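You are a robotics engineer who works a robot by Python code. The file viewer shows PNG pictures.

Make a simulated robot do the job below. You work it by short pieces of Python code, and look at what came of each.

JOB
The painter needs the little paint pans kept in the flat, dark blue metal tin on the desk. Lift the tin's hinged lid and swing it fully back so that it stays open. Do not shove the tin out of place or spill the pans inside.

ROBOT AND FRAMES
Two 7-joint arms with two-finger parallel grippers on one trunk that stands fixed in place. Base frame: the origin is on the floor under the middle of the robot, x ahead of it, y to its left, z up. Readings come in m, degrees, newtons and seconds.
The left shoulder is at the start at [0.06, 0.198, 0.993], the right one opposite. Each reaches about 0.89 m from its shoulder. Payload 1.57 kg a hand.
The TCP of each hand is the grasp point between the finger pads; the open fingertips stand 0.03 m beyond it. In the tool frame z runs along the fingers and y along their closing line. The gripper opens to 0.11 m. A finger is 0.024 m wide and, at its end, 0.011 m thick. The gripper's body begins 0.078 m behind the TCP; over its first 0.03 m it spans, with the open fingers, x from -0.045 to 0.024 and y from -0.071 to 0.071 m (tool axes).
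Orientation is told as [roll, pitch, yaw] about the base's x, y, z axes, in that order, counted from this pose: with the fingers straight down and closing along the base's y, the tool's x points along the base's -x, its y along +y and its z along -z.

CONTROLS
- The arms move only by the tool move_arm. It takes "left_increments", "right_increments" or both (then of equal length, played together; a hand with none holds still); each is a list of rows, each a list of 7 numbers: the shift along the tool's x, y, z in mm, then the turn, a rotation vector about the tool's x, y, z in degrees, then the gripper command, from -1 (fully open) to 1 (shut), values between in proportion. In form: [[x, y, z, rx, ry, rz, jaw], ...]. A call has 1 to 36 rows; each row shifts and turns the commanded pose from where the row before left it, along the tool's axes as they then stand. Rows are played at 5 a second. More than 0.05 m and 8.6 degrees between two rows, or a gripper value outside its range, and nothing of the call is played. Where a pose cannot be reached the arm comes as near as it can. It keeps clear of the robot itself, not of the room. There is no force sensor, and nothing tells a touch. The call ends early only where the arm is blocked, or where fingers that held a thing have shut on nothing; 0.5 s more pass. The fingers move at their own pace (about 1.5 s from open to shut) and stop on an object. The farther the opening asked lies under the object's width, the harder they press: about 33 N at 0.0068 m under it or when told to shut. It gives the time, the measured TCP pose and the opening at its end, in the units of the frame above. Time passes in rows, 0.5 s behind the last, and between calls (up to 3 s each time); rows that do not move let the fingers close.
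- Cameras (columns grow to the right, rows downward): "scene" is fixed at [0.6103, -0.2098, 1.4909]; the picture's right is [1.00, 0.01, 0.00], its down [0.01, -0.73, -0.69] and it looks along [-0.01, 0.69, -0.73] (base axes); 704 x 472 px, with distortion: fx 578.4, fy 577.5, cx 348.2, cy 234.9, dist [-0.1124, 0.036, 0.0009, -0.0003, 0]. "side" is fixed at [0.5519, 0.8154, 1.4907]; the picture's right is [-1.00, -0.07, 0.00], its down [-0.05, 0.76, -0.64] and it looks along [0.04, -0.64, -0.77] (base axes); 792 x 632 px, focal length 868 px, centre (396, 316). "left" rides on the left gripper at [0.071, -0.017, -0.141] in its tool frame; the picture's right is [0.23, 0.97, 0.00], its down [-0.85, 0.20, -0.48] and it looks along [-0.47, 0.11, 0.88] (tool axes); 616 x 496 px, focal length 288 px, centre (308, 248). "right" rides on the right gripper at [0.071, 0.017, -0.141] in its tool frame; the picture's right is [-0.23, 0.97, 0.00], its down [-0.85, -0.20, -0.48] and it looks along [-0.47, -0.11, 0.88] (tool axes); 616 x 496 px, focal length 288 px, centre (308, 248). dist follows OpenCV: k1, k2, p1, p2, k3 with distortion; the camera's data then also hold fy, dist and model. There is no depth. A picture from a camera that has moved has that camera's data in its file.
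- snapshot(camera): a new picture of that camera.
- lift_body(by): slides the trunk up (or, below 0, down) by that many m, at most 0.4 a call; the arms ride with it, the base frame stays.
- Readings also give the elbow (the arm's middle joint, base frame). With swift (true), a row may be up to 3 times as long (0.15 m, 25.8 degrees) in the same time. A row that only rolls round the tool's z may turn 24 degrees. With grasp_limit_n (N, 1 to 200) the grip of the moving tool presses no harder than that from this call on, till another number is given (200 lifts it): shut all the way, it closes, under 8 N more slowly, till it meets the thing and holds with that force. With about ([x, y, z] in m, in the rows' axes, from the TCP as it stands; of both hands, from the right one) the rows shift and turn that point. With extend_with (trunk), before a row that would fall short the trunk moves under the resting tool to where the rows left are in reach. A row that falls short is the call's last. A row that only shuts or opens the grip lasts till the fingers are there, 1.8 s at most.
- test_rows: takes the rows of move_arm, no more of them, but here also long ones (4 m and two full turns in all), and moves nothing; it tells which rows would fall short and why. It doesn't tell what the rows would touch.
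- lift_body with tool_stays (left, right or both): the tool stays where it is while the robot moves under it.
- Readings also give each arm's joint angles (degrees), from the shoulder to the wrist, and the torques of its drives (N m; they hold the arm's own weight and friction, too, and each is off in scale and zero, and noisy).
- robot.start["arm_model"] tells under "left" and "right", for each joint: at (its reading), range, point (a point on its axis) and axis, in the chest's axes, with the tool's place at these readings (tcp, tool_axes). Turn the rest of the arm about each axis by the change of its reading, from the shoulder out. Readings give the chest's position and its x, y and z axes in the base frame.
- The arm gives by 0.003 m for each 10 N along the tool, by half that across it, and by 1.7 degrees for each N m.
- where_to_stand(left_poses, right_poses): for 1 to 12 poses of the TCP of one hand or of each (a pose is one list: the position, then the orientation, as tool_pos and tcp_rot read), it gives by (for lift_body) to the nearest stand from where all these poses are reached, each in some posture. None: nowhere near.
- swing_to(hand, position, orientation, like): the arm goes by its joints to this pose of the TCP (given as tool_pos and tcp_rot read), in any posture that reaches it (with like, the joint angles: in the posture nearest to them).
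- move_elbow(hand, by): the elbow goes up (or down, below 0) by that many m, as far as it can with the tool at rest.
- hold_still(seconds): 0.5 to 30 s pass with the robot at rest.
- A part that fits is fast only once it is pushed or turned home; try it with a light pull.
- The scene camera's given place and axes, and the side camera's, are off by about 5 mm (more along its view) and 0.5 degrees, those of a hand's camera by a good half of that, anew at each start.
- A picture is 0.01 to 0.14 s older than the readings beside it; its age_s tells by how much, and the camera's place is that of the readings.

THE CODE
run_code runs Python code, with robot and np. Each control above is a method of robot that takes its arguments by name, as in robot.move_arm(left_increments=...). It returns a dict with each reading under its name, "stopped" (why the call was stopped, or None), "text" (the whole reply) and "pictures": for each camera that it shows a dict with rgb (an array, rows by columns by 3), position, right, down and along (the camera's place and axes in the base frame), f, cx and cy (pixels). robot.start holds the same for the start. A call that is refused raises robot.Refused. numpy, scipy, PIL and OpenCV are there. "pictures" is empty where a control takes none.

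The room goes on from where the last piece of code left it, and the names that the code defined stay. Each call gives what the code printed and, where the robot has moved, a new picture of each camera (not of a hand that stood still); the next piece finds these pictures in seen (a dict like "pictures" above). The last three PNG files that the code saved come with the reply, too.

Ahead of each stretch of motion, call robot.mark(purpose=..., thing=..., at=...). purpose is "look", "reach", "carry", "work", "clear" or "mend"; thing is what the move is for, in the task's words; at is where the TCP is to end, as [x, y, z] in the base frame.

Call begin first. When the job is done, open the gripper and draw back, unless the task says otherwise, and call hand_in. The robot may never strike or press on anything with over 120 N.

Request:
begin()

```text
The code runs in /workdir/runs/start0.
time_s: 0.0
left_tool_pos: [0.3695, 0.5268, 0.9902]
left_tcp_rot: [-0.2, 0.2, -0.1]
left_width: 0.1099
left_joint angles: [34.4, 1.8, -1.6, 88.9, -16.5, 77.6, -34.1]
left_joint torques: [-4.32, -11.51, 0.93, -5.42, -0.08, 0.04, -0.06]
left_elbow: [0.0971, 0.3272, 1.274]
right_tool_pos: [0.4556, 0.0793, 1.0054]
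right_tcp_rot: [0.0, -0.1, -0.1]
right_width: 0.1105
right_joint angles: [-55.4, 35.1, -20.8, 78.1, -4.2, 80.7, 38.0]
right_joint torques: [-3.31, -12.32, 1.33, -6.07, -0.02, -0.01, -0.04]
right_elbow: [0.1889, -0.127, 1.2664]
trunk travel left (down, up): [-0.441, 0.149]
chest position: [0.0014, 0.0019, 0.9925]
chest axes: [[1.0, -0.0002, -0.0012], [0.0002, 1.0, -0.0014], [0.0012, 0.0014, 1.0]]
at 0 s; pictures: scene, right, left, side
```

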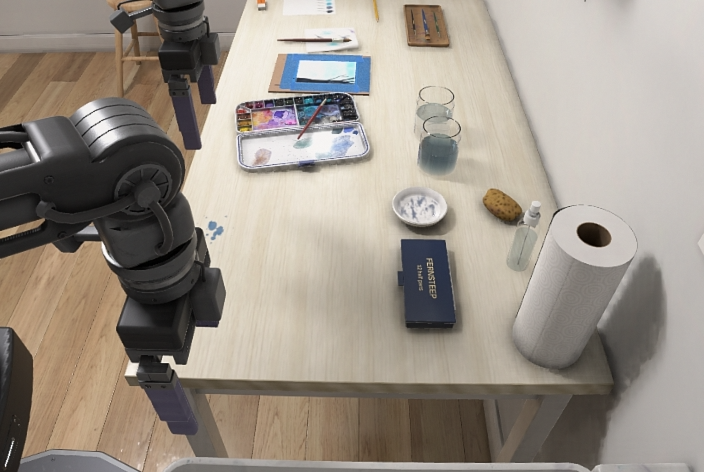

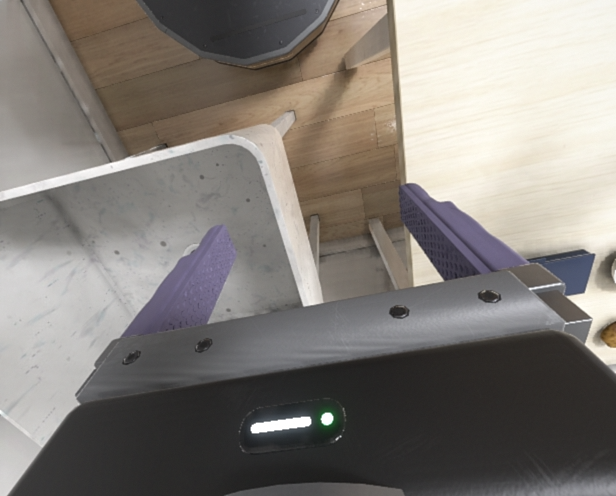

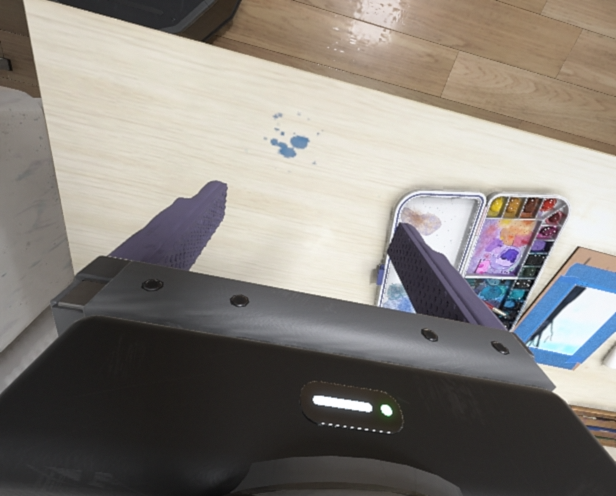

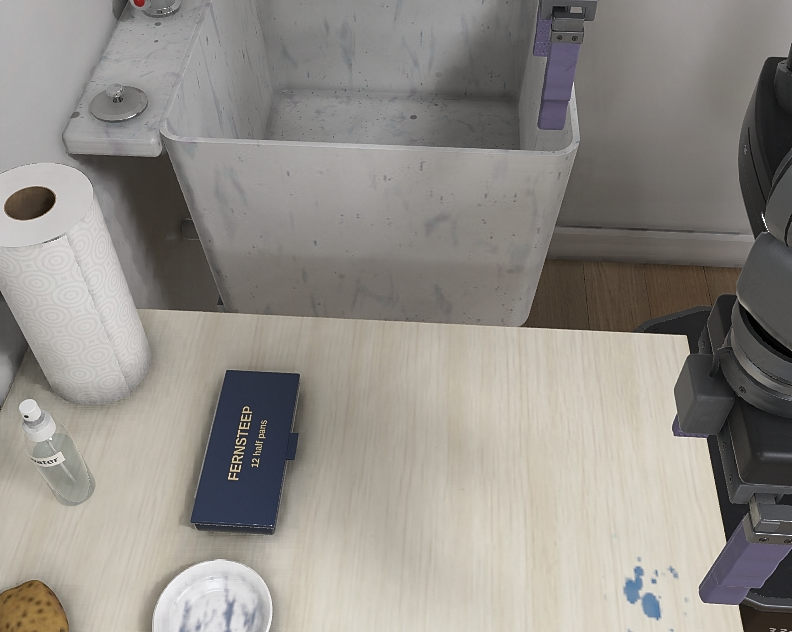

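```python
import cv2, numpy as np
from PIL import Image
S=robot.start
print(S.keys())
print(S['arm_model'])
P=S['pictures']
for k,v in P.items():
    print(k,{a:b for a,b in v.items() if a!='rgb'})
def crop(p,box,s,name):
    im=Image.fromarray(np.asarray(p['rgb'],dtype=np.uint8)).crop(box)
    im=im.resize((im.width*s,im.height*s),Image.BICUBIC); im.save(name)
crop(P['scene'],(380,225,480,345),8,'a.png')
crop(P['side'],(170,350,330,550),5,'b.png')
```

```text
dict_keys(['stopped', 'text', 'time_s', 'left_tool_pos', 'left_tcp_rot', 'left_width', 'left_joint angles', 'left_joint torques', 'left_elbow', 'right_tool_pos', 'right_tcp_rot', 'right_width', 'right_joint angles', 'right_joint torques', 'right_elbow', 'trunk travel left (down, up)', 'chest position', 'chest axes', 'pictures', 'arm_model'])
{'left': {'at': [34.37, 1.83, -1.59, 88.94, -16.47, 77.61, -34.07], 'range': [[-129.0, 129.0], [-84.0, 118.0], [-147.0, 147.0], [2.0, 147.0], [-164.0, 164.0], [-81.0, 81.0], [-172.0, 172.0]], 'point': [[0.059, 0.1423, -0.1501], [0.0588, 0.197, 0.0006], [0.0611, 0.2302, 0.0868], [0.0957, 0.3269, 0.2797], [0.1829, 0.3982, 0.2908], [0.3673, 0.5229, 0.2425], [0.3674, 0.523, 0.1725]], 'axis': [[-0.0012, 0.3416, 0.9399], [-0.5643, 0.7757, -0.2826], [-0.0253, -0.3584, -0.9332], [-0.587, 0.761, -0.2764], [-0.8096, -0.5473, 0.2122], [-0.56, 0.8285, 0.0007], [-0.0015, -0.0019, 1.0]], 'slides': [False, False, False, False, False, False, False], 'tcp': [0.3677, 0.5233, -0.0005], 'tool_axes': [[-1.0, 0.0002, -0.0015], [0.0002, 1.0, 0.0019], [0.0015, 0.0019, -1.0]]}, 'right': {'at': [-55.36, 35.07, -20.8, 78.12, -4.21, 80.74, 37.96], 'range': [[-129.0, 129.0], [-84.0, 118.0], [-147.0, 147.0], [2.0, 147.0], [-164.0, 164.0], [-81.0, 81.0], [-172.0, 172.0]], 'point': [[0.059, -0.1446, -0.1505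], [0.0588, -0.1998, 0.0], [0.0888, -0.1848, 0.0861], [0.1852, -0.1287, 0.2741], [0.2748, -0.0622, 0.2928], [0.4522, 0.0761, 0.2571], [0.4524, 0.0763, 0.1871]], 'axis': [[0.0012, 0.3442, -0.9389], [-0.823, 0.5336, 0.1946], [0.3254, 0.1622, 0.9316], [-0.6041, 0.7935, 0.0729], [0.7788, 0.6073, -0.1569], [-0.6149, 0.7886, 0.0004], [0.0029, 0.0028, -1.0]], 'slides': [False, False, False, False, False, False, False], 'tcp': [0.4529, 0.0768, 0.0141], 'tool_axes': [[-1.0, 0.0003, -0.0029], [0.0003, 1.0, 0.0028], [0.0029, 0.0028, -1.0]]}}
scene {'position': array([ 0.6103, -0.2098,  1.4909]), 'right': array([0.9999, 0.0124, 0.    ]), 'down': array([ 0.009 , -0.7251, -0.6886]), 'along': array([-0.0085,  0.6885, -0.7252]), 'f': 578.4, 'cx': 348.2, 'cy': 234.9, 'fy': 577.5, 'dist': array([-0.1124,  0.036 ,  0.0009, -0.0003,  0.    ]), 'model': 'radial', 'age_s': 0.091}
right {'position': array([0.3842, 0.0943, 1.1469]), 'right': array([0.2283, 0.9736, 0.0017]), 'down': array([ 0.8549, -0.2013,  0.4781]), 'along': array([ 0.4658, -0.1077, -0.8783]), 'f': 287.8, 'cx': 308.0, 'cy': 248.0, 'age_s': 0.019}
left {'position': array([0.3002, 0.5099, 1.1299]), 'right': array([-2.273e-01,  9.738e-01, -5.000e-04]), 'down': array([0.8559, 0.2001, 0.4769]), 'along': array([ 0.4645,  0.1081, -0.8789]), 'f': 287.8, 'cx': 308.0, 'cy': 248.0, 'age_s': 0.03}
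side {'position': array([0.5519, 0.8154, 1.4907]), 'right': array([-0.9979, -0.0653,  0.    ]), 'down': array([-0.05  ,  0.7645, -0.6426]), 'along': array([ 0.042 , -0.6413, -0.7662]), 'f': 868.2, 'cx': 396.0, 'cy': 316.0, 'age_s': 0.055}
at 0 s; pictures: a.png, b.png
```

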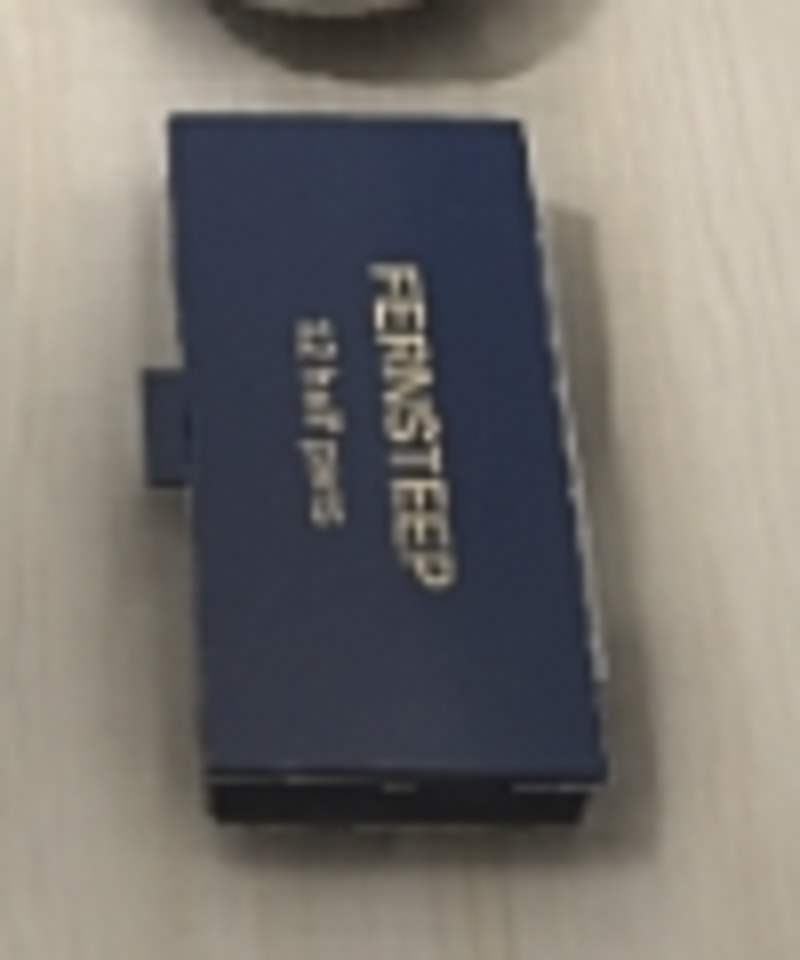

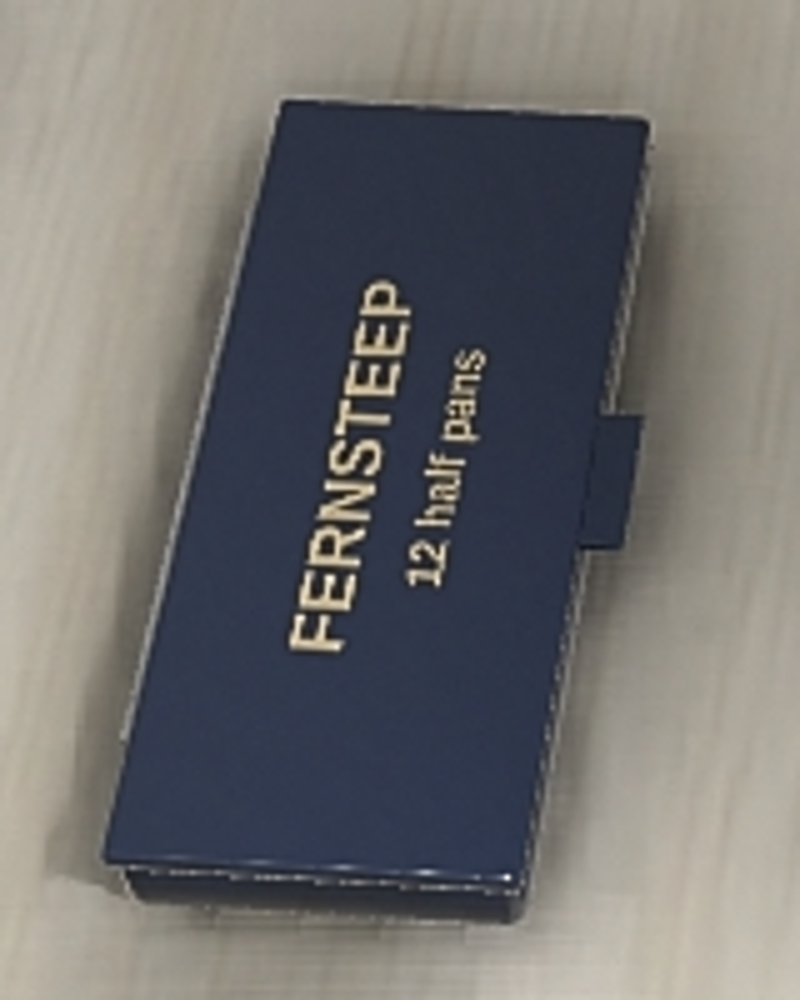

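```python
def ray(p,u,v):
    fy=p.get('fy',p['f'])
    if 'dist' in p and p['dist'] is not None:
        K=np.array([[p['f'],0,p['cx']],[0,fy,p['cy']],[0,0,1]])
        x,y=cv2.undistortPoints(np.array([[[u,v]]],float),K,np.array(p['dist'],float))[0,0]
    else: x,y=(u-p['cx'])/p['f'],(v-p['cy'])/fy
    d=np.array(p['along'])+x*np.array(p['right'])+y*np.array(p['down'])
    return np.array(p['position']),d/np.linalg.norm(d)
def tri(*rs):
    A=np.zeros((3,3));b=np.zeros(3)
    for o,d in rs:
        M=np.eye(3)-np.outer(d,d);A+=M;b+=M@o
    X=np.linalg.solve(A,b)
    return X,[float(np.linalg.norm(np.cross(X-o,d))) for o,d in rs]
def onz(p,u,v,z):
    o,d=ray(p,u,v);return o+d*(z-o[2])/d[2]
def proj(p,X):
    X=np.atleast_2d(X)-p['position']
    c=np.stack([X@p['right'],X@p['down'],X@p['along']],1)
    K=np.array([[p['f'],0,p['cx']],[0,p.get('fy',p['f']),p['cy']],[0,0,1]])
    return cv2.projectPoints(c,np.zeros(3),np.zeros(3),K,np.array(p.get('dist',np.zeros(5)),float))[0][:,0]
np.set_printoptions(precision=4,suppress=True)
sc=lambda u,v:(380+u/8-.5,225+v/8-.5)
sd=lambda u,v:(170+u/5-.5,350+v/5-.5)
pts={'front,y+':((170,115),(522,881)),'back,y+':((523,120),(105,858)),'front,y-':((207,772),(650,119)),'back,y-':((605,775),(281,100)),'tab y+':((142,369),(622,548)),'tab y-':((147,487),(643,415))}
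for k,(a,b) in pts.items():
    print(k,*tri(ray(P['scene'],*sc(*a)),ray(P['side'],*sd(*b))))
print('blot',*tri(ray(P['scene'],212,225),ray(P['side'],651,606),ray(P['left'],299,142)))
print('corner',*tri(ray(P['scene'],127,376),ray(P['side'],687,335)))
print('roll top',*tri(ray(P['scene'],594,234),ray(P['side'],30,203)))
print('spray top',*tri(ray(P['scene'],536,204),ray(P['side'],28,404)))
crop(P['scene'],(380,170,660,400),4,'a.png')
crop(P['side'],(0,330,330,632),3,'b.png')
crop(P['right'],(500,220,616,360),7,'c.png')
```

```text
front,y+ [0.6884 0.4654 0.7703] [0.0033278887723650666, 0.003327888772365248]
back,y+ [0.7644 0.4654 0.7695] [0.0030790622892487613, 0.0030790622892487092]
front,y- [0.6878 0.2955 0.7705] [0.002571510603277853, 0.002571510603277946]
back,y- [0.7638 0.2954 0.7703] [0.0019893781492292787, 0.001989378149228903]
tab y+ [0.6798 0.3955 0.7694] [0.002842325836493791, 0.0028423258364938617]
tab y- [0.6797 0.3653 0.7688] [0.002582665990568199, 0.002582665990568038]
blot [0.3546 0.5115 0.7551] [0.0023148802593763416, 0.0034128867932827238, 0.0012212987372797978]
corner [0.2785 0.205  0.752 ] [0.004275636136369456, 0.004275636136369392]
roll top [0.9071 0.2795 0.9795] [0.0031015978630020797, 0.0031015978630022727]
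spray top [0.8867 0.4277 0.8905] [0.0024428505584247356, 0.002442850558424862]
at 0 s; pictures: a.png, b.png, c.png
```

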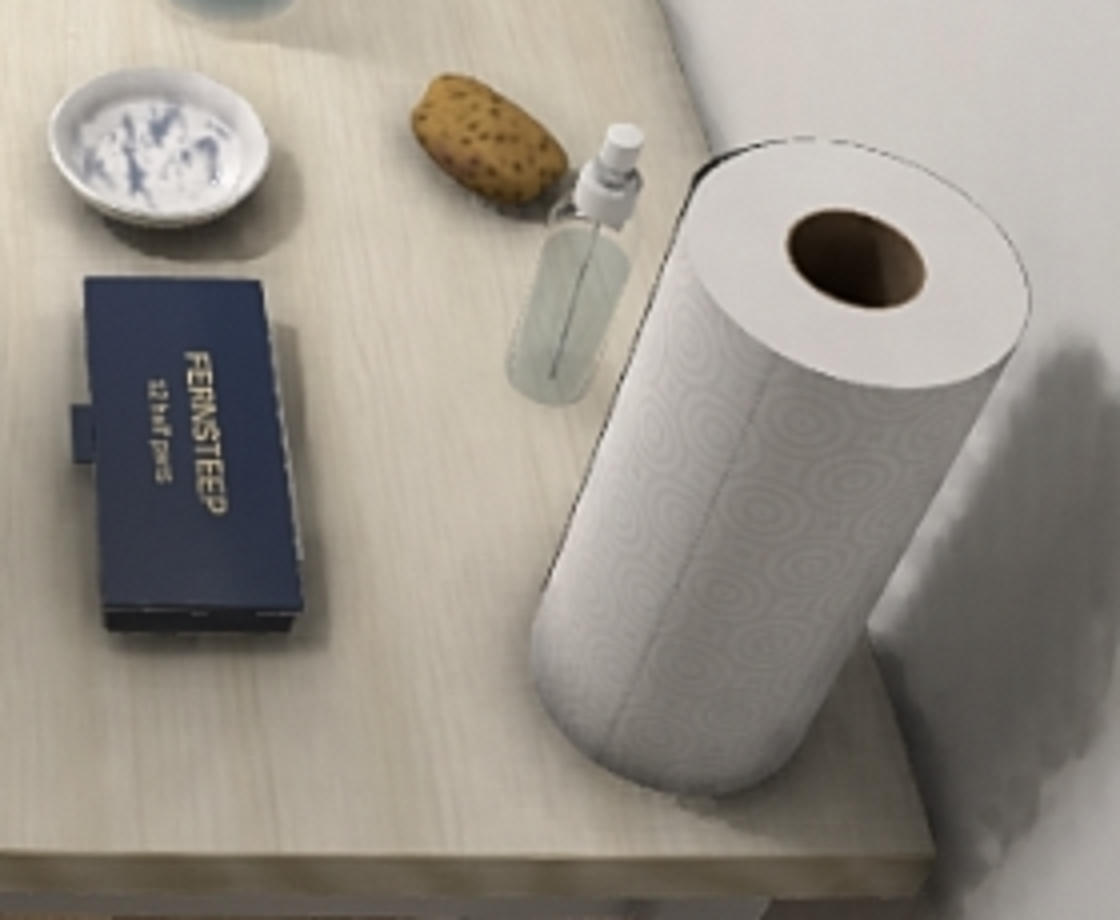

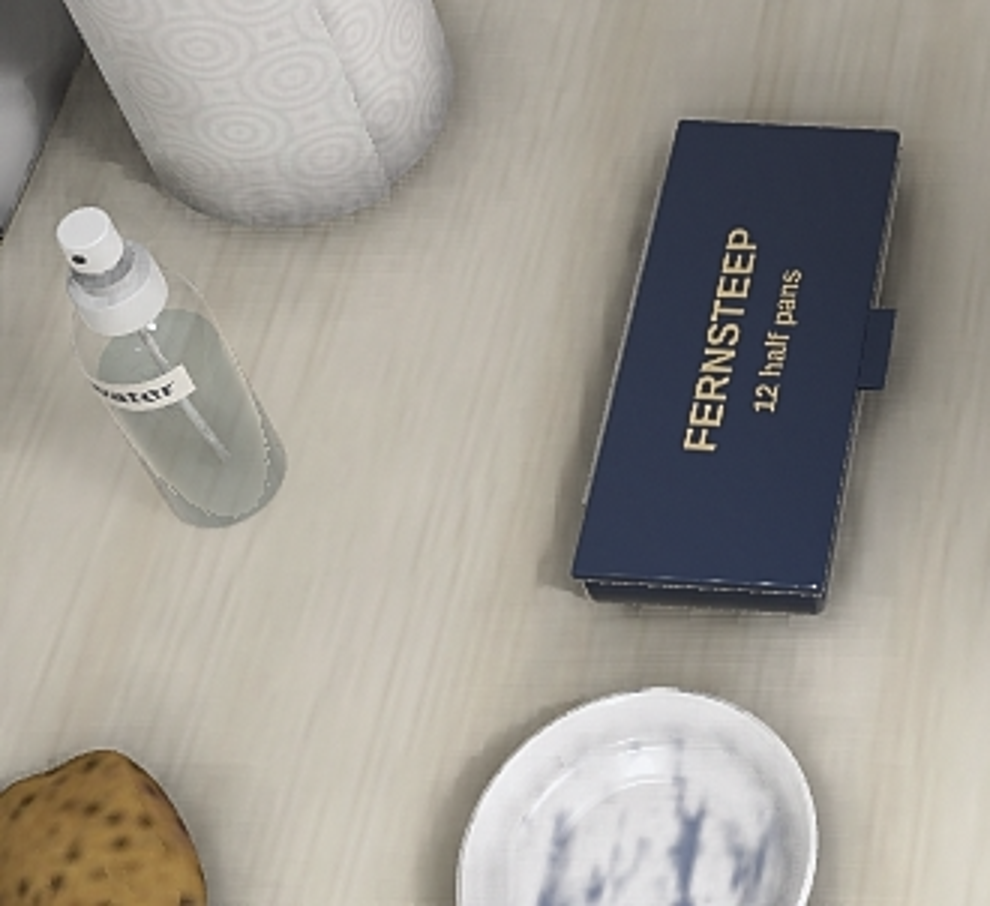

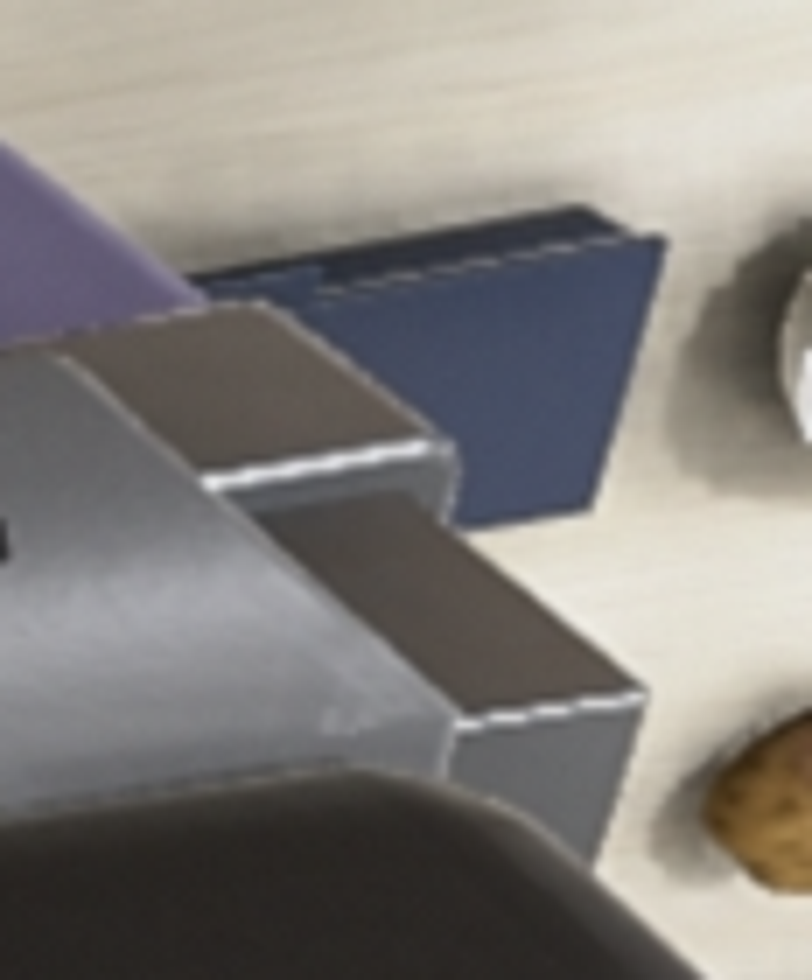

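```python
from scipy.spatial.transform import Rotation as Rot, Slerp
def ony(p,u,v,y):
    o,d=ray(p,u,v);return o+d*(y-o[1])/d[1]
for ins in (0,0.002):
    print(ins,ony(P['scene'],*sc(215,825),0.2955+ins),ony(P['scene'],*sc(583,825),0.2955+ins),ony(P['side'],*sd(135,900),0.4654-ins),ony(P['side'],*sd(512,922),0.4654-ins))
rc=lambda u,v:(500+u/7-.5,220+v/7-.5)
print(tri(ray(P['scene'],*sc(170,115)),ray(P['side'],*sd(522,881)),ray(P['right'],*rc(667,238))))
print(tri(ray(P['scene'],*sc(523,120)),ray(P['side'],*sd(105,858)),ray(P['right'],*rc(592,511))))
R0=np.diag([-1.,1,-1])
def Rof(rpy): return Rot.from_euler('xyz',rpy,degrees=True).as_matrix()@R0
def rpyof(R): return Rot.from_matrix(R@R0.T).as_euler('xyz',degrees=True)
def Rt(a,s=1):
    a=np.radians(a);z=np.array([np.sin(a),0,-np.cos(a)]);y=s*np.array([np.cos(a),0,np.sin(a)])
    return np.stack([np.cross(y,z),y,z],1)
def jaw(w): return 1-2*w/0.11
def rows_from(p,R,poses):
    out=[]
    for q,Q,w in poses:
        out.append([*(R.T@(q-p)*1000),*Rot.from_matrix(R.T@Q).as_rotvec(degrees=True),jaw(w)]);p,R=q,Q
    return [[float(x) for x in r] for r in out]
def tcp_for(c,a,w):
    # c: inner tip edge of the lower finger
    R=Rt(a,1);return np.array(c)-0.03*R[:,2]+w/2*R[:,1]
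H=np.array([0.765,0.3805,0.768])
def arc(th,r): t=np.radians(th);return H+r*np.array([-np.cos(t),0,np.sin(t)])
p0=np.array(S['left_tool_pos']);Rl=Rof(S['left_tcp_rot'])
w=0.03
for s in (1,-1):
    poses=[(tcp_for([0.655,0.3805,0.78],57,w),Rt(57,s),w),(tcp_for([0.685,0.3805,0.762],57,w),Rt(57,s),w)]
    for th,a,r in [(30,55,.078),(60,45,.072),(90,35,.07),(110,33,.07),(130,36,.07),(160,45,.065),(180,48,.06)]:
        poses.append((tcp_for(arc(th,r),a,w),Rt(a,s),w))
    print(s,robot.test_rows(left_increments=rows_from(p0,Rl,poses))['text'])
    print(robot.where_to_stand(left_poses=[[*map(float,q),*map(float,rpyof(Q))] for q,Q,_ in poses])['text'])
crop(P['side'],(660,420,792,632),5,'a.png')
crop(P['side'],(510,0,620,150),6,'b.png')
crop(P['scene'],(140,20,240,160),7,'c.png')
```

```text
0 [0.6931 0.2955 0.7534] [0.7638 0.2955 0.7541] [0.7587 0.4654 0.7527] [0.6888 0.4654 0.7531]
0.002 [0.6935 0.2975 0.7505] [0.7644 0.2975 0.7512] [0.7599 0.4634 0.7484] [0.6895 0.4634 0.7489]
(array([0.689 , 0.4651, 0.7715]), [0.002589839521600367, 0.004198399089952909, 0.0017700306195052877])
(array([0.7646, 0.4654, 0.771 ]), [0.0026029249137946215, 0.0037562544904589535, 0.0015146412878515932])
1 every row is in reach
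by: None
-1 every row is in reach
by: None
at 0 s; pictures: scene, side, a.png, b.png, c.png
```

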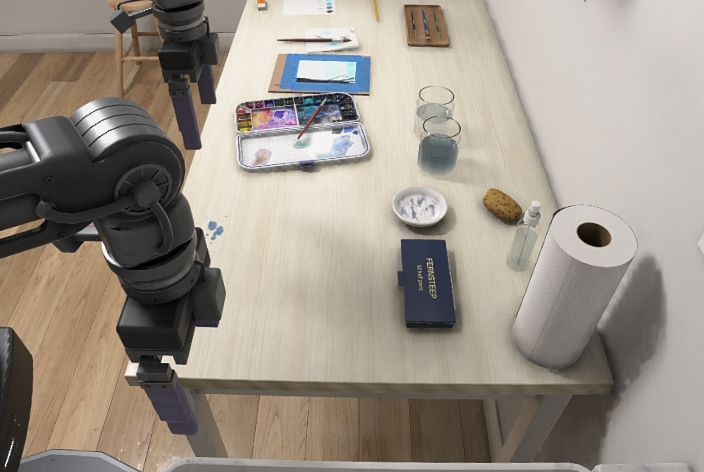

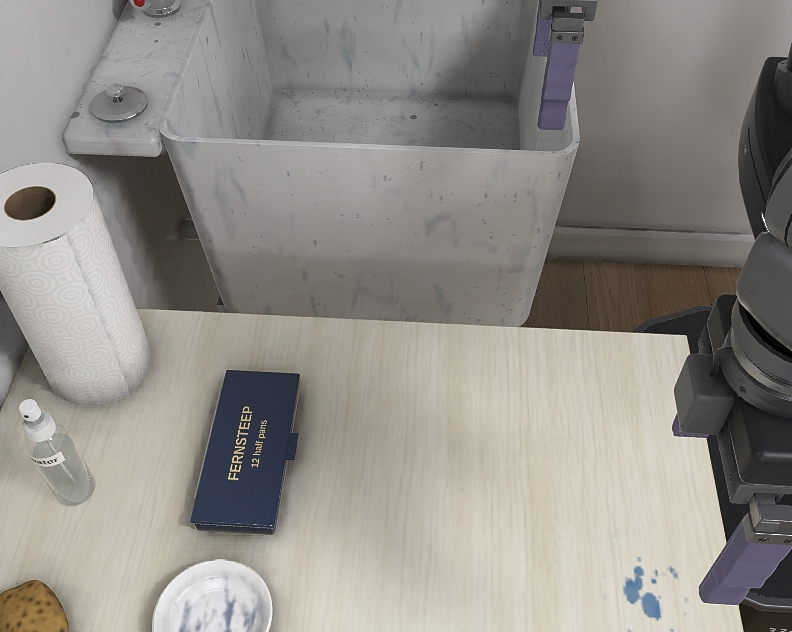

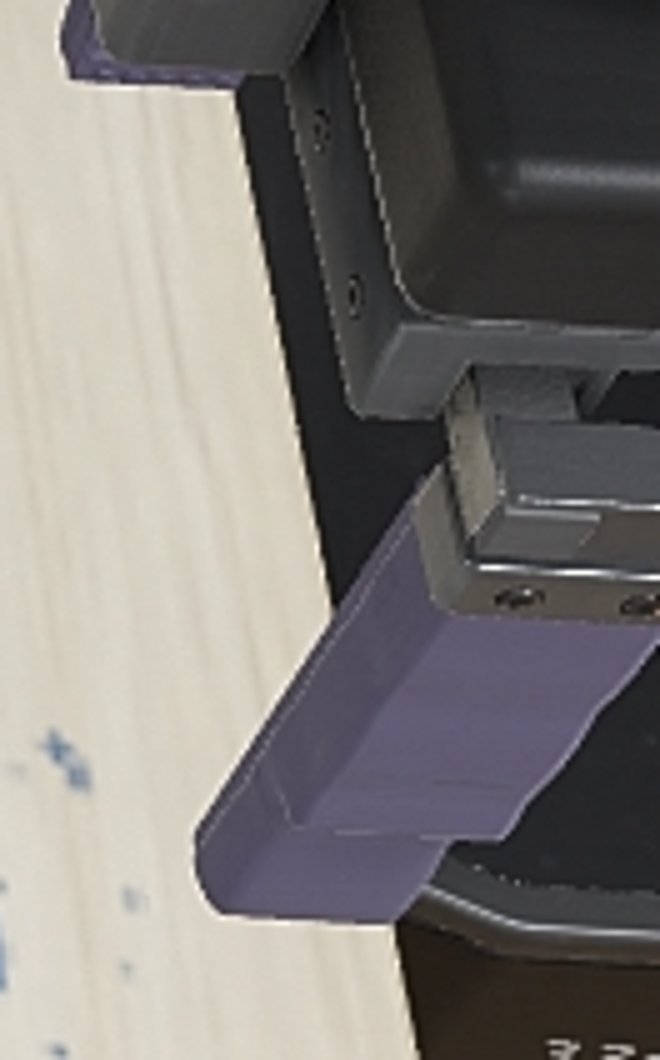

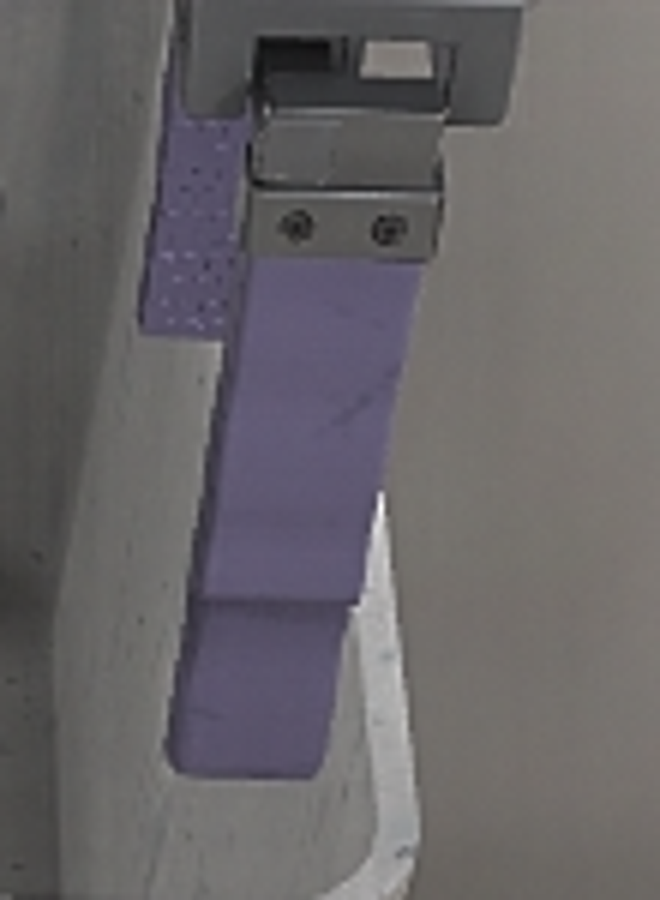

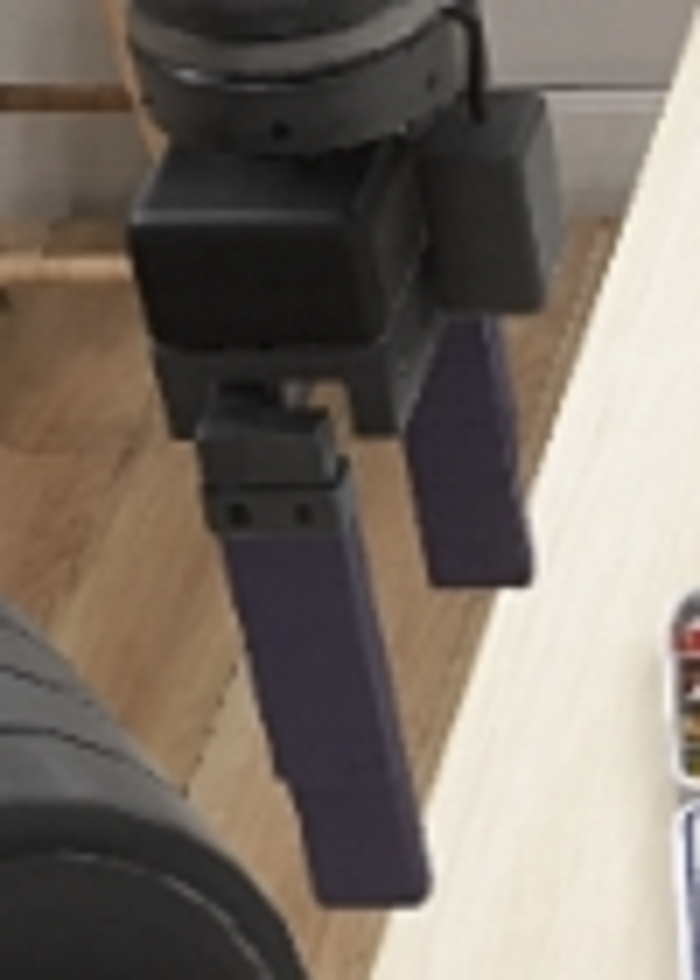

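```python
M=S['arm_model']['left']
CP=np.array(S['chest position']);CA=np.array(S['chest axes']).T
def fk(q,full=False):
    T=np.eye(4);pts=[]
    for i in range(7):
        pt=np.array(M['point'][i]);pts.append(CP+CA@(T[:3,:3]@pt+T[:3,3]))
        R=Rot.from_rotvec(np.array(M['axis'][i])*np.radians(q[i]-M['at'][i])).as_matrix()
        A=np.eye(4);A[:3,:3]=R;A[:3,3]=pt-R@pt;T=T@A
    p=CP+CA@(T[:3,:3]@M['tcp']+T[:3,3]);R=CA@T[:3,:3]@np.array(M['tool_axes']).T
    return (p,R,pts) if full else (p,R)
def ik(q,p,R):
    q=np.array(q,float);rg=np.array(M['range'])
    for it in range(40):
        a,A=fk(q);e=np.r_[p-a,0.3*Rot.from_matrix(R@A.T).as_rotvec()]
        if np.linalg.norm(e)<1e-4:break
        J=np.zeros((6,7))
        for i in range(7):
            d=q.copy();d[i]+=0.01;b,B=fk(d);J[:,i]=np.r_[b-a,0.3*Rot.from_matrix(B@A.T).as_rotvec()]/np.radians(.01)
        q=np.clip(q+np.degrees(J.T@np.linalg.solve(J@J.T+1e-4*np.eye(6),e)),rg[:,0],rg[:,1])
    return q,np.linalg.norm(e)
def glide(p,R,w0,q,Q,w1,n):
    sl=Slerp([0,1],Rot.from_matrix([R,Q]));o=[]
    for i in range(1,n+1):
        t=i/n;t=t*t*(3-2*t);o.append((p+(q-p)*t,sl(t).as_matrix(),w0+(w1-w0)*t))
    return o
for s in (1,-1):
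    poses=glide(p0,Rl,.11,tcp_for([0.66,0.3805,0.776],57,w),Rt(57,s),w,20)
    poses.append((tcp_for([0.685,0.3805,0.762],57,w),Rt(57,s),w))
    for th,a,r in [(15,57,.08),(30,55,.078),(45,50,.075),(60,45,.072),(75,40,.072),(90,36,.07),(110,36,.07),(130,40,.07),(160,50,.065),(180,54,.06)]:
        poses.append((tcp_for(arc(th,r),a,w),Rt(a,s),w))
    print(s,robot.test_rows(left_increments=rows_from(p0,Rl,poses))['text'])
    q=S['left_joint angles']
    for i,(a,A,_) in enumerate(poses):
        q,e=ik(q,a,A)
        if i%3==0 or i>18: print(i,q.round(0),round(e,4),fk(q,True)[2][3].round(2))
```

```text
1 every row is in reach
0 [ 34.   2.  -2.  89. -17.  77. -35.] 0.0 [0.1  0.33 1.27]
3 [ 33.   1.   0.  95. -19.  67. -37.] 0.0 [0.09 0.32 1.27]
6 [ 30.  -0.   3. 106. -24.  49. -42.] 0.0 [0.09 0.32 1.28]
9 [ 29.   4.   4. 115. -36.  26. -44.] 0.0 [0.11 0.33 1.27]
12 [  15.   13.  -10.  118. -108.    4.   12.] 0.0001 [0.16 0.33 1.26]
15 [  54.   27.   33.  115. -164.   15.   41.] 0.0001 [0.17 0.4  1.2 ]
18 [  66.   40.   49.  111. -164.   19.   20.] 0.0001 [0.17 0.45 1.13]
19 [  67.   41.   50.  111. -164.   19.   19.] 0.0001 [0.17 0.45 1.13]
20 [  62.   45.   46.  105. -163.   18.   17.] 0.0 [0.19 0.45 1.11]
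21 [  60.   41.   45.  105. -159.   16.   17.] 0.0 [0.19 0.44 1.13]
22 [  52.   36.   37.  102. -150.   11.   15.] 0.0 [0.2  0.42 1.16]
23 [  24.   31.    5.   95. -132.   -2.   12.] 0.0001 [0.23 0.35 1.2 ]
24 [  -4.   38.  -31.   86. -127.  -18.   23.] 0.0001 [0.27 0.28 1.2 ]
25 [ -10.   45.  -43.   74. -133.  -29.   38.] 0.0 [0.3  0.25 1.18]
26 [  -9.   53.  -47.   61. -136.  -39.   48.] 0.0 [0.32 0.24 1.15]
27 [  -6.   59.  -48.   51. -136.  -43.   52.] 0.0001 [0.34 0.25 1.12]
28 [  -3.   61.  -45.   49. -134.  -38.   49.] 0.0 [0.34 0.25 1.11]
29 [   3.   57.  -28.   59. -123.  -19.   26.] 0.0 [0.34 0.28 1.11]
30 [  14.   56.   -9.   64. -115.   -9.    4.] 0.0 [0.33 0.32 1.1 ]
-1 every row is in reach
0 [ 35.   2.  -2.  88. -16.  78. -34.] 0.0 [0.1  0.33 1.27]
3 [ 35.   4.  -2.  89. -10.  73. -27.] 0.0 [0.11 0.34 1.27]
6 [ 35.   7.  -2.  93.   1.  62. -17.] 0.0 [0.12 0.34 1.26]
9 [ 36.  10.  -1. 101.  17.  44.  -9.] 0.0 [0.13 0.35 1.25]
12 [ 40.  16.   6. 108.  43.  23. -15.] 0.0 [0.15 0.37 1.24]
15 [ 44.  25.  17. 111. 116.  12. -75.] 0.0 [0.18 0.39 1.21]
18 [ 29.  30.   3. 111. 147.  22. -92.] 0.0 [0.22 0.37 1.2 ]
19 [ 28.  30.   2. 111. 149.  22. -93.] 0.0 [0.22 0.37 1.2 ]
20 [ 27.  35.   2. 105. 150.  21. -93.] 0.0 [0.24 0.37 1.18]
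21 [ 27.  32.   3. 105. 149.  18. -91.] 0.0 [0.23 0.36 1.19]
22 [ 27.  31.   5. 102. 148.  11. -90.] 0.0 [0.23 0.36 1.2 ]
23 [ 28.  31.  10.  95. 146.  -1. -88.] 0.0 [0.23 0.36 1.19]
24 [ 29.  35.  15.  86. 146. -14. -88.] 0.0 [0.24 0.36 1.18]
25 [ 27.  40.  18.  74. 147. -26. -91.] 0.0001 [0.26 0.36 1.16]
26 [ 24.  46.  18.  61. 147. -37. -93.] 0.0001 [0.29 0.35 1.14]
27 [ 23.  53.  19.  51. 147. -41. -95.] 0.0001 [0.31 0.34 1.11]
28 [ 23.  56.  19.  49. 147. -35. -96.] 0.0 [0.32 0.34 1.1 ]
29 [ 26.  56.  18.  59. 145. -15. -93.] 0.0 [0.31 0.35 1.09]
30 [ 27.  56.  15.  64. 144.  -6. -91.] 0.0 [0.31 0.36 1.09]
at 0 s; pictures: scene, side
```

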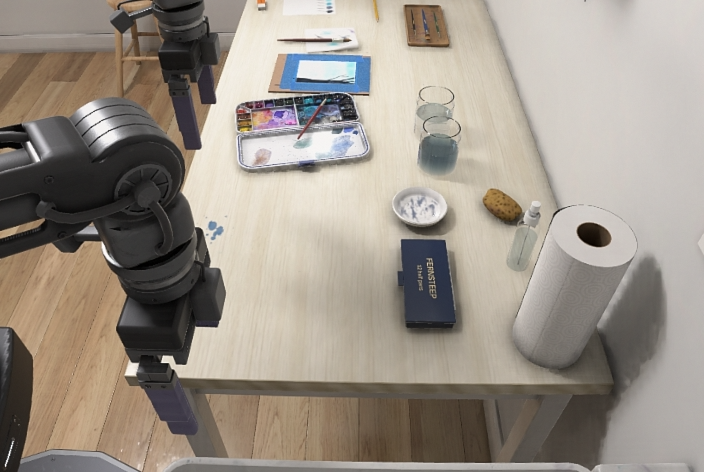

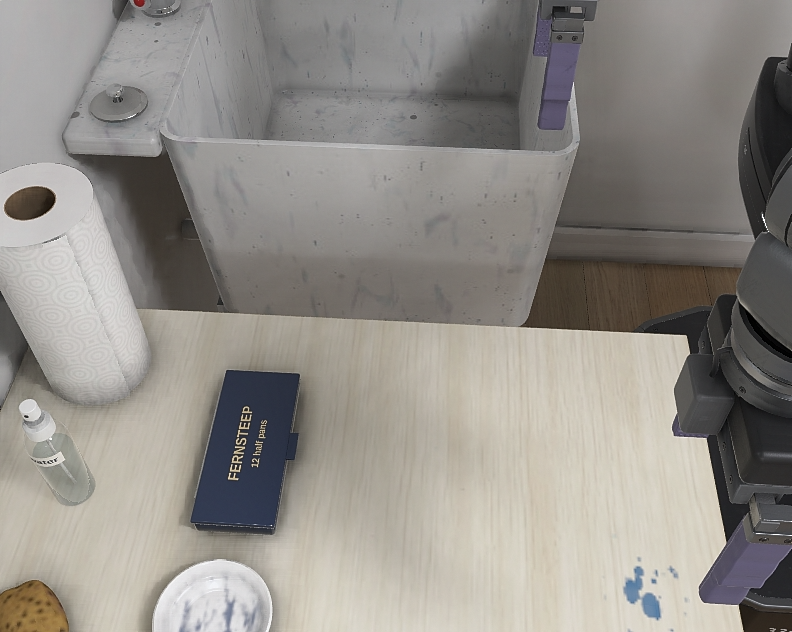

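```python
s=-1;w=0.03
goal=tcp_for([0.660,0.3805,0.774],57,w)
poses=glide(p0,Rl,.11,goal,Rt(57,s),w,22)
robot.mark(purpose="reach",thing="the tin's hinged lid",at=[float(x) for x in goal])
r=robot.move_arm(left_increments=rows_from(p0,Rl,poses))
cmd=poses[-1]
print(r['text']);print(goal,rpyof(Rt(57,s)))
```

```text
time_s: 5.7
left_tool_pos: [0.6435, 0.3803, 0.8052]
left_tcp_rot: [-56.8, -0.1, 89.9]
left_width: 0.0309
left_joint angles: [29.1, 29.8, 3.2, 111.5, 150.1, 22.3, -94.1]
left_joint torques: [-6.26, -15.26, 2.13, -3.88, -0.13, 1.07, -0.01]
left_elbow: [0.221, 0.3662, 1.1955]
right_tool_pos: [0.4556, 0.0793, 1.0057]
right_tcp_rot: [-0.1, -0.1, -0.1]
right_width: 0.1105
right_joint angles: [-55.4, 35.1, -20.8, 78.0, -4.2, 80.9, 38.0]
right_joint torques: [-3.32, -12.65, 0.97, -6.48, -0.01, 0.07, -0.03]
right_elbow: [0.1889, -0.127, 1.2664]
left joints allow a turn about the tool's z of: [130.0, -280.0]
trunk travel left (down, up): [-0.441, 0.149]
chest position: [0.0017, 0.0017, 0.9925]
chest axes: [[1.0, 0.0, -0.0016], [0.0, 1.0, -0.0012], [0.0016, 0.0012, 1.0]]
[0.643  0.3805 0.8029] [-57.   0.  90.]
at 6 s; pictures: scene, left, side
```

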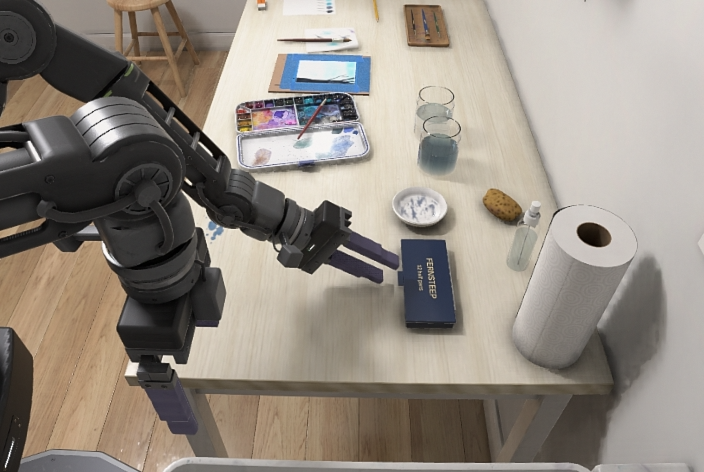

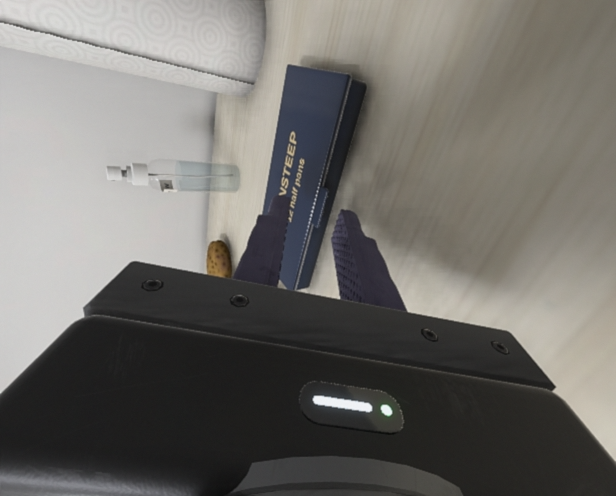

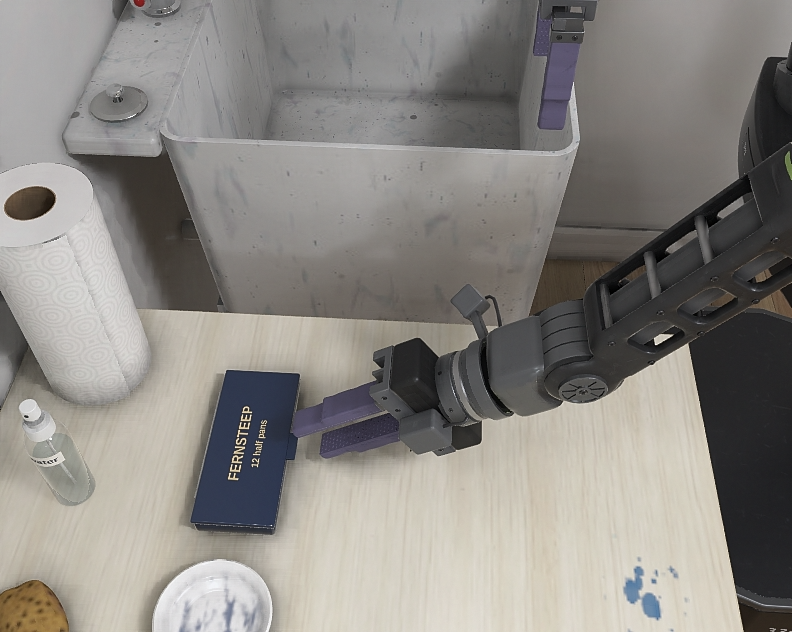

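```python
P1=dict(seen);r1=r
def fingers(r):
    p=np.array(r['left_tool_pos']);R=Rof(r['left_tcp_rot']);w=r['left_width'];o=[]
    for sg in (1,-1):
        o.append([p+R@[x,sg*(w/2+t),0.03] for x,t in [(-.012,0),(.012,0),(.012,.011),(-.012,.011)]])
    return o
def view(p,box,s,name,polys=(),gamma=0.6):
    im=Image.fromarray(np.asarray(p['rgb'],dtype=np.uint8)).crop(box)
    im=np.array(im.resize((im.width*s,im.height*s),Image.BICUBIC))
    im=((im/255.)**gamma*255).astype(np.uint8).copy()
    for pl in polys:
        uv=(proj(p,np.array(pl))+.5-box[:2])*s
        for q in uv: cv2.circle(im,(int(q[0]),int(q[1])),3,(255,0,0),-1)
    Image.fromarray(im).save(name)
lid=[[.6884,.4654,.7703],[.7644,.4654,.77],[.7638,.2954,.7703],[.6878,.2955,.7705],[.6798,.3955,.7692],[.6797,.3653,.7692]]
pl=fingers(r)+[lid]
print(np.array(fingers(r)))
view(P1['scene'],(350,230,470,340),9,'a.png',pl)
view(P1['side'],(260,390,360,480),10,'b.png',pl)
view(P1['left'],(240,50,400,300),5,'c.png',pl)
```

```text
[[[0.6602 0.3923 0.7759]
  [0.6601 0.3683 0.7758]
  [0.6541 0.3683 0.7666]
  [0.6541 0.3923 0.7667]]

 [[0.6771 0.3922 0.8017]
  [0.677  0.3682 0.8017]
  [0.6831 0.3682 0.8109]
  [0.6831 0.3922 0.8109]]]
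at 6 s; pictures: a.png, b.png, c.png
```

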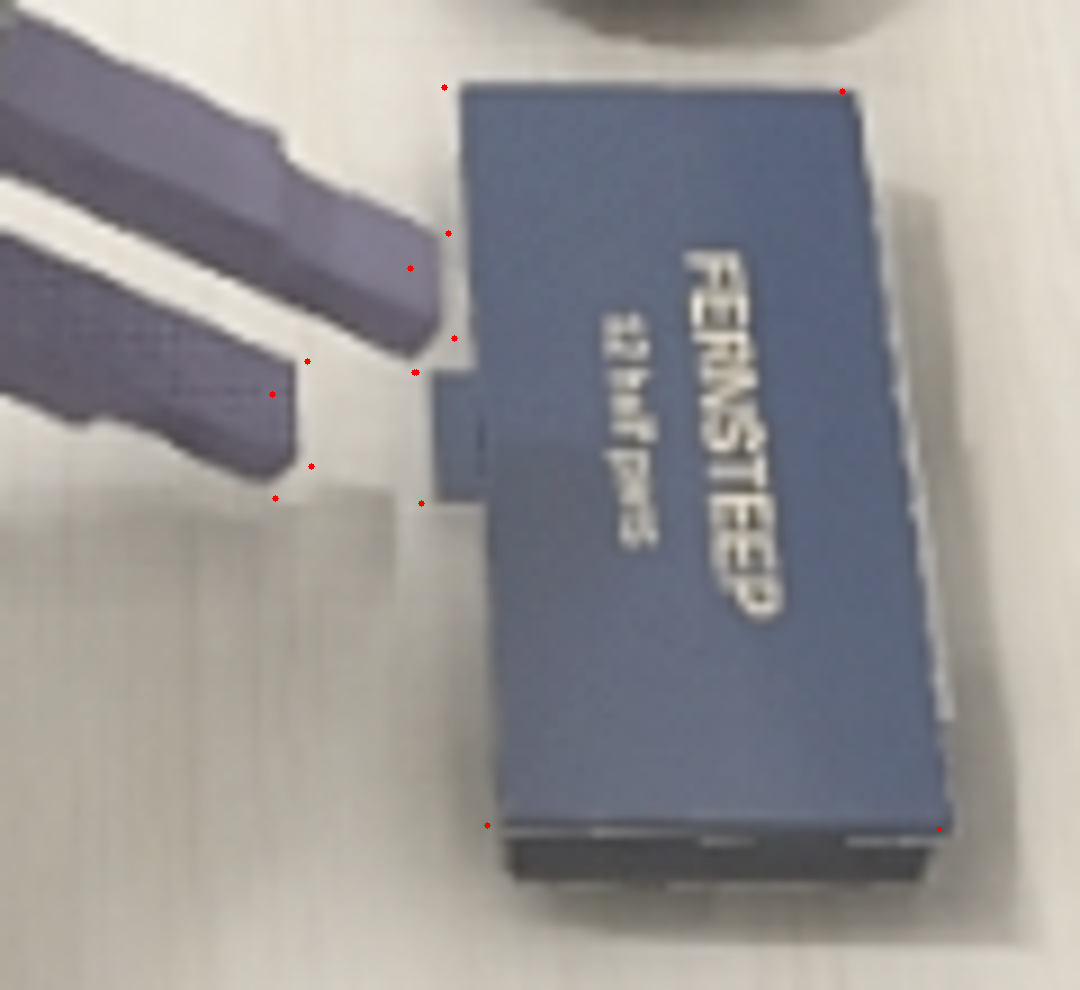

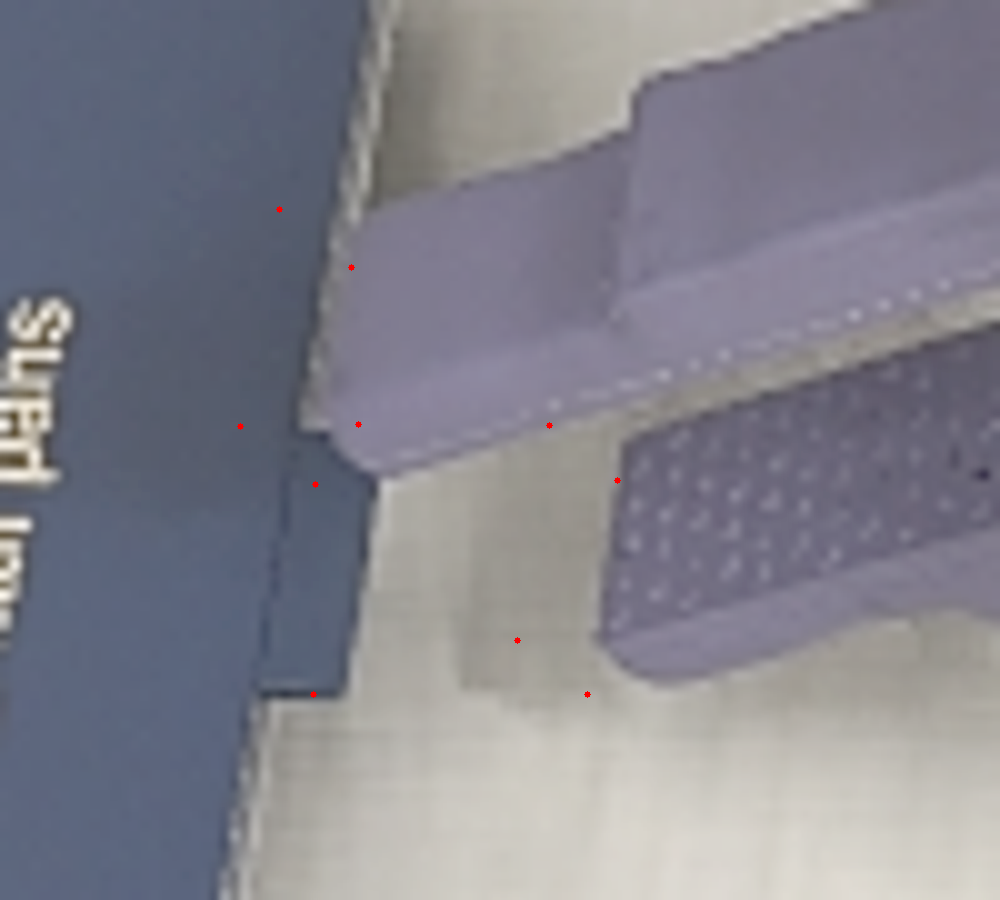

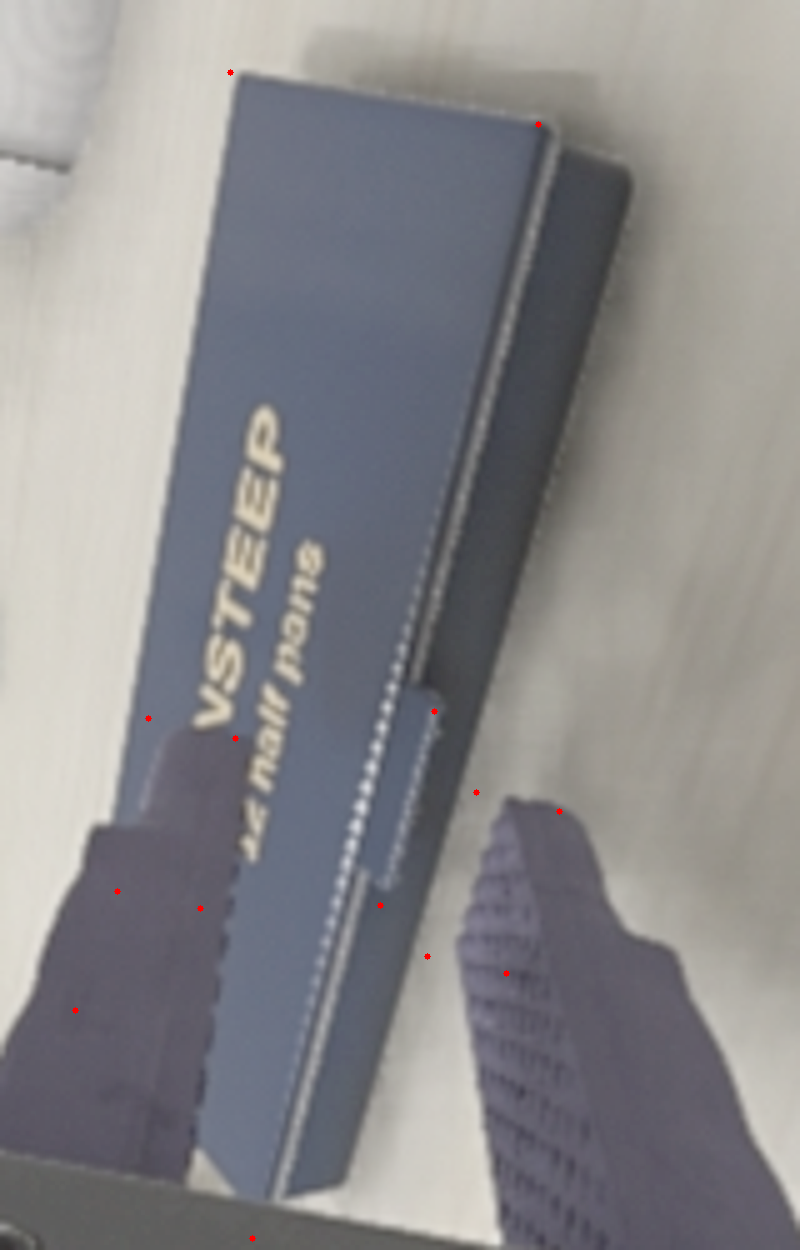

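```python
view(P1['left'],(255,175,385,265),10,'a.png',gamma=.5)
view(P1['left'],(275,55,385,115),10,'b.png',gamma=.5)
view(P['left'],(180,100,440,270),5,'c.png',gamma=.7)
print({a:b for a,b in P1['left'].items() if a!='rgb'})
p=np.array(r['left_tool_pos']);R=Rof(r['left_tcp_rot'])
print(R.T@(P1['left']['position']-p), Rl.T@(P['left']['position']-p0))
print(fk(r['left_joint angles'])[0],fk(S['left_joint angles'])[0])
```

```text
{'position': array([0.5336, 0.3086, 0.8955]), 'right': array([-0.5316, -0.2267, -0.8161]), 'down': array([-0.5116,  0.8539,  0.0962]), 'along': array([ 0.6751,  0.4687, -0.5698]), 'f': 287.8, 'cx': 308.0, 'cy': 248.0, 'age_s': 0.023}
[ 0.0717 -0.0156 -0.1414] [ 0.0698 -0.0175 -0.1394]
[0.6423 0.379  0.8064] [0.369  0.5257 0.9912]
at 6 s; pictures: a.png, b.png, c.png
```

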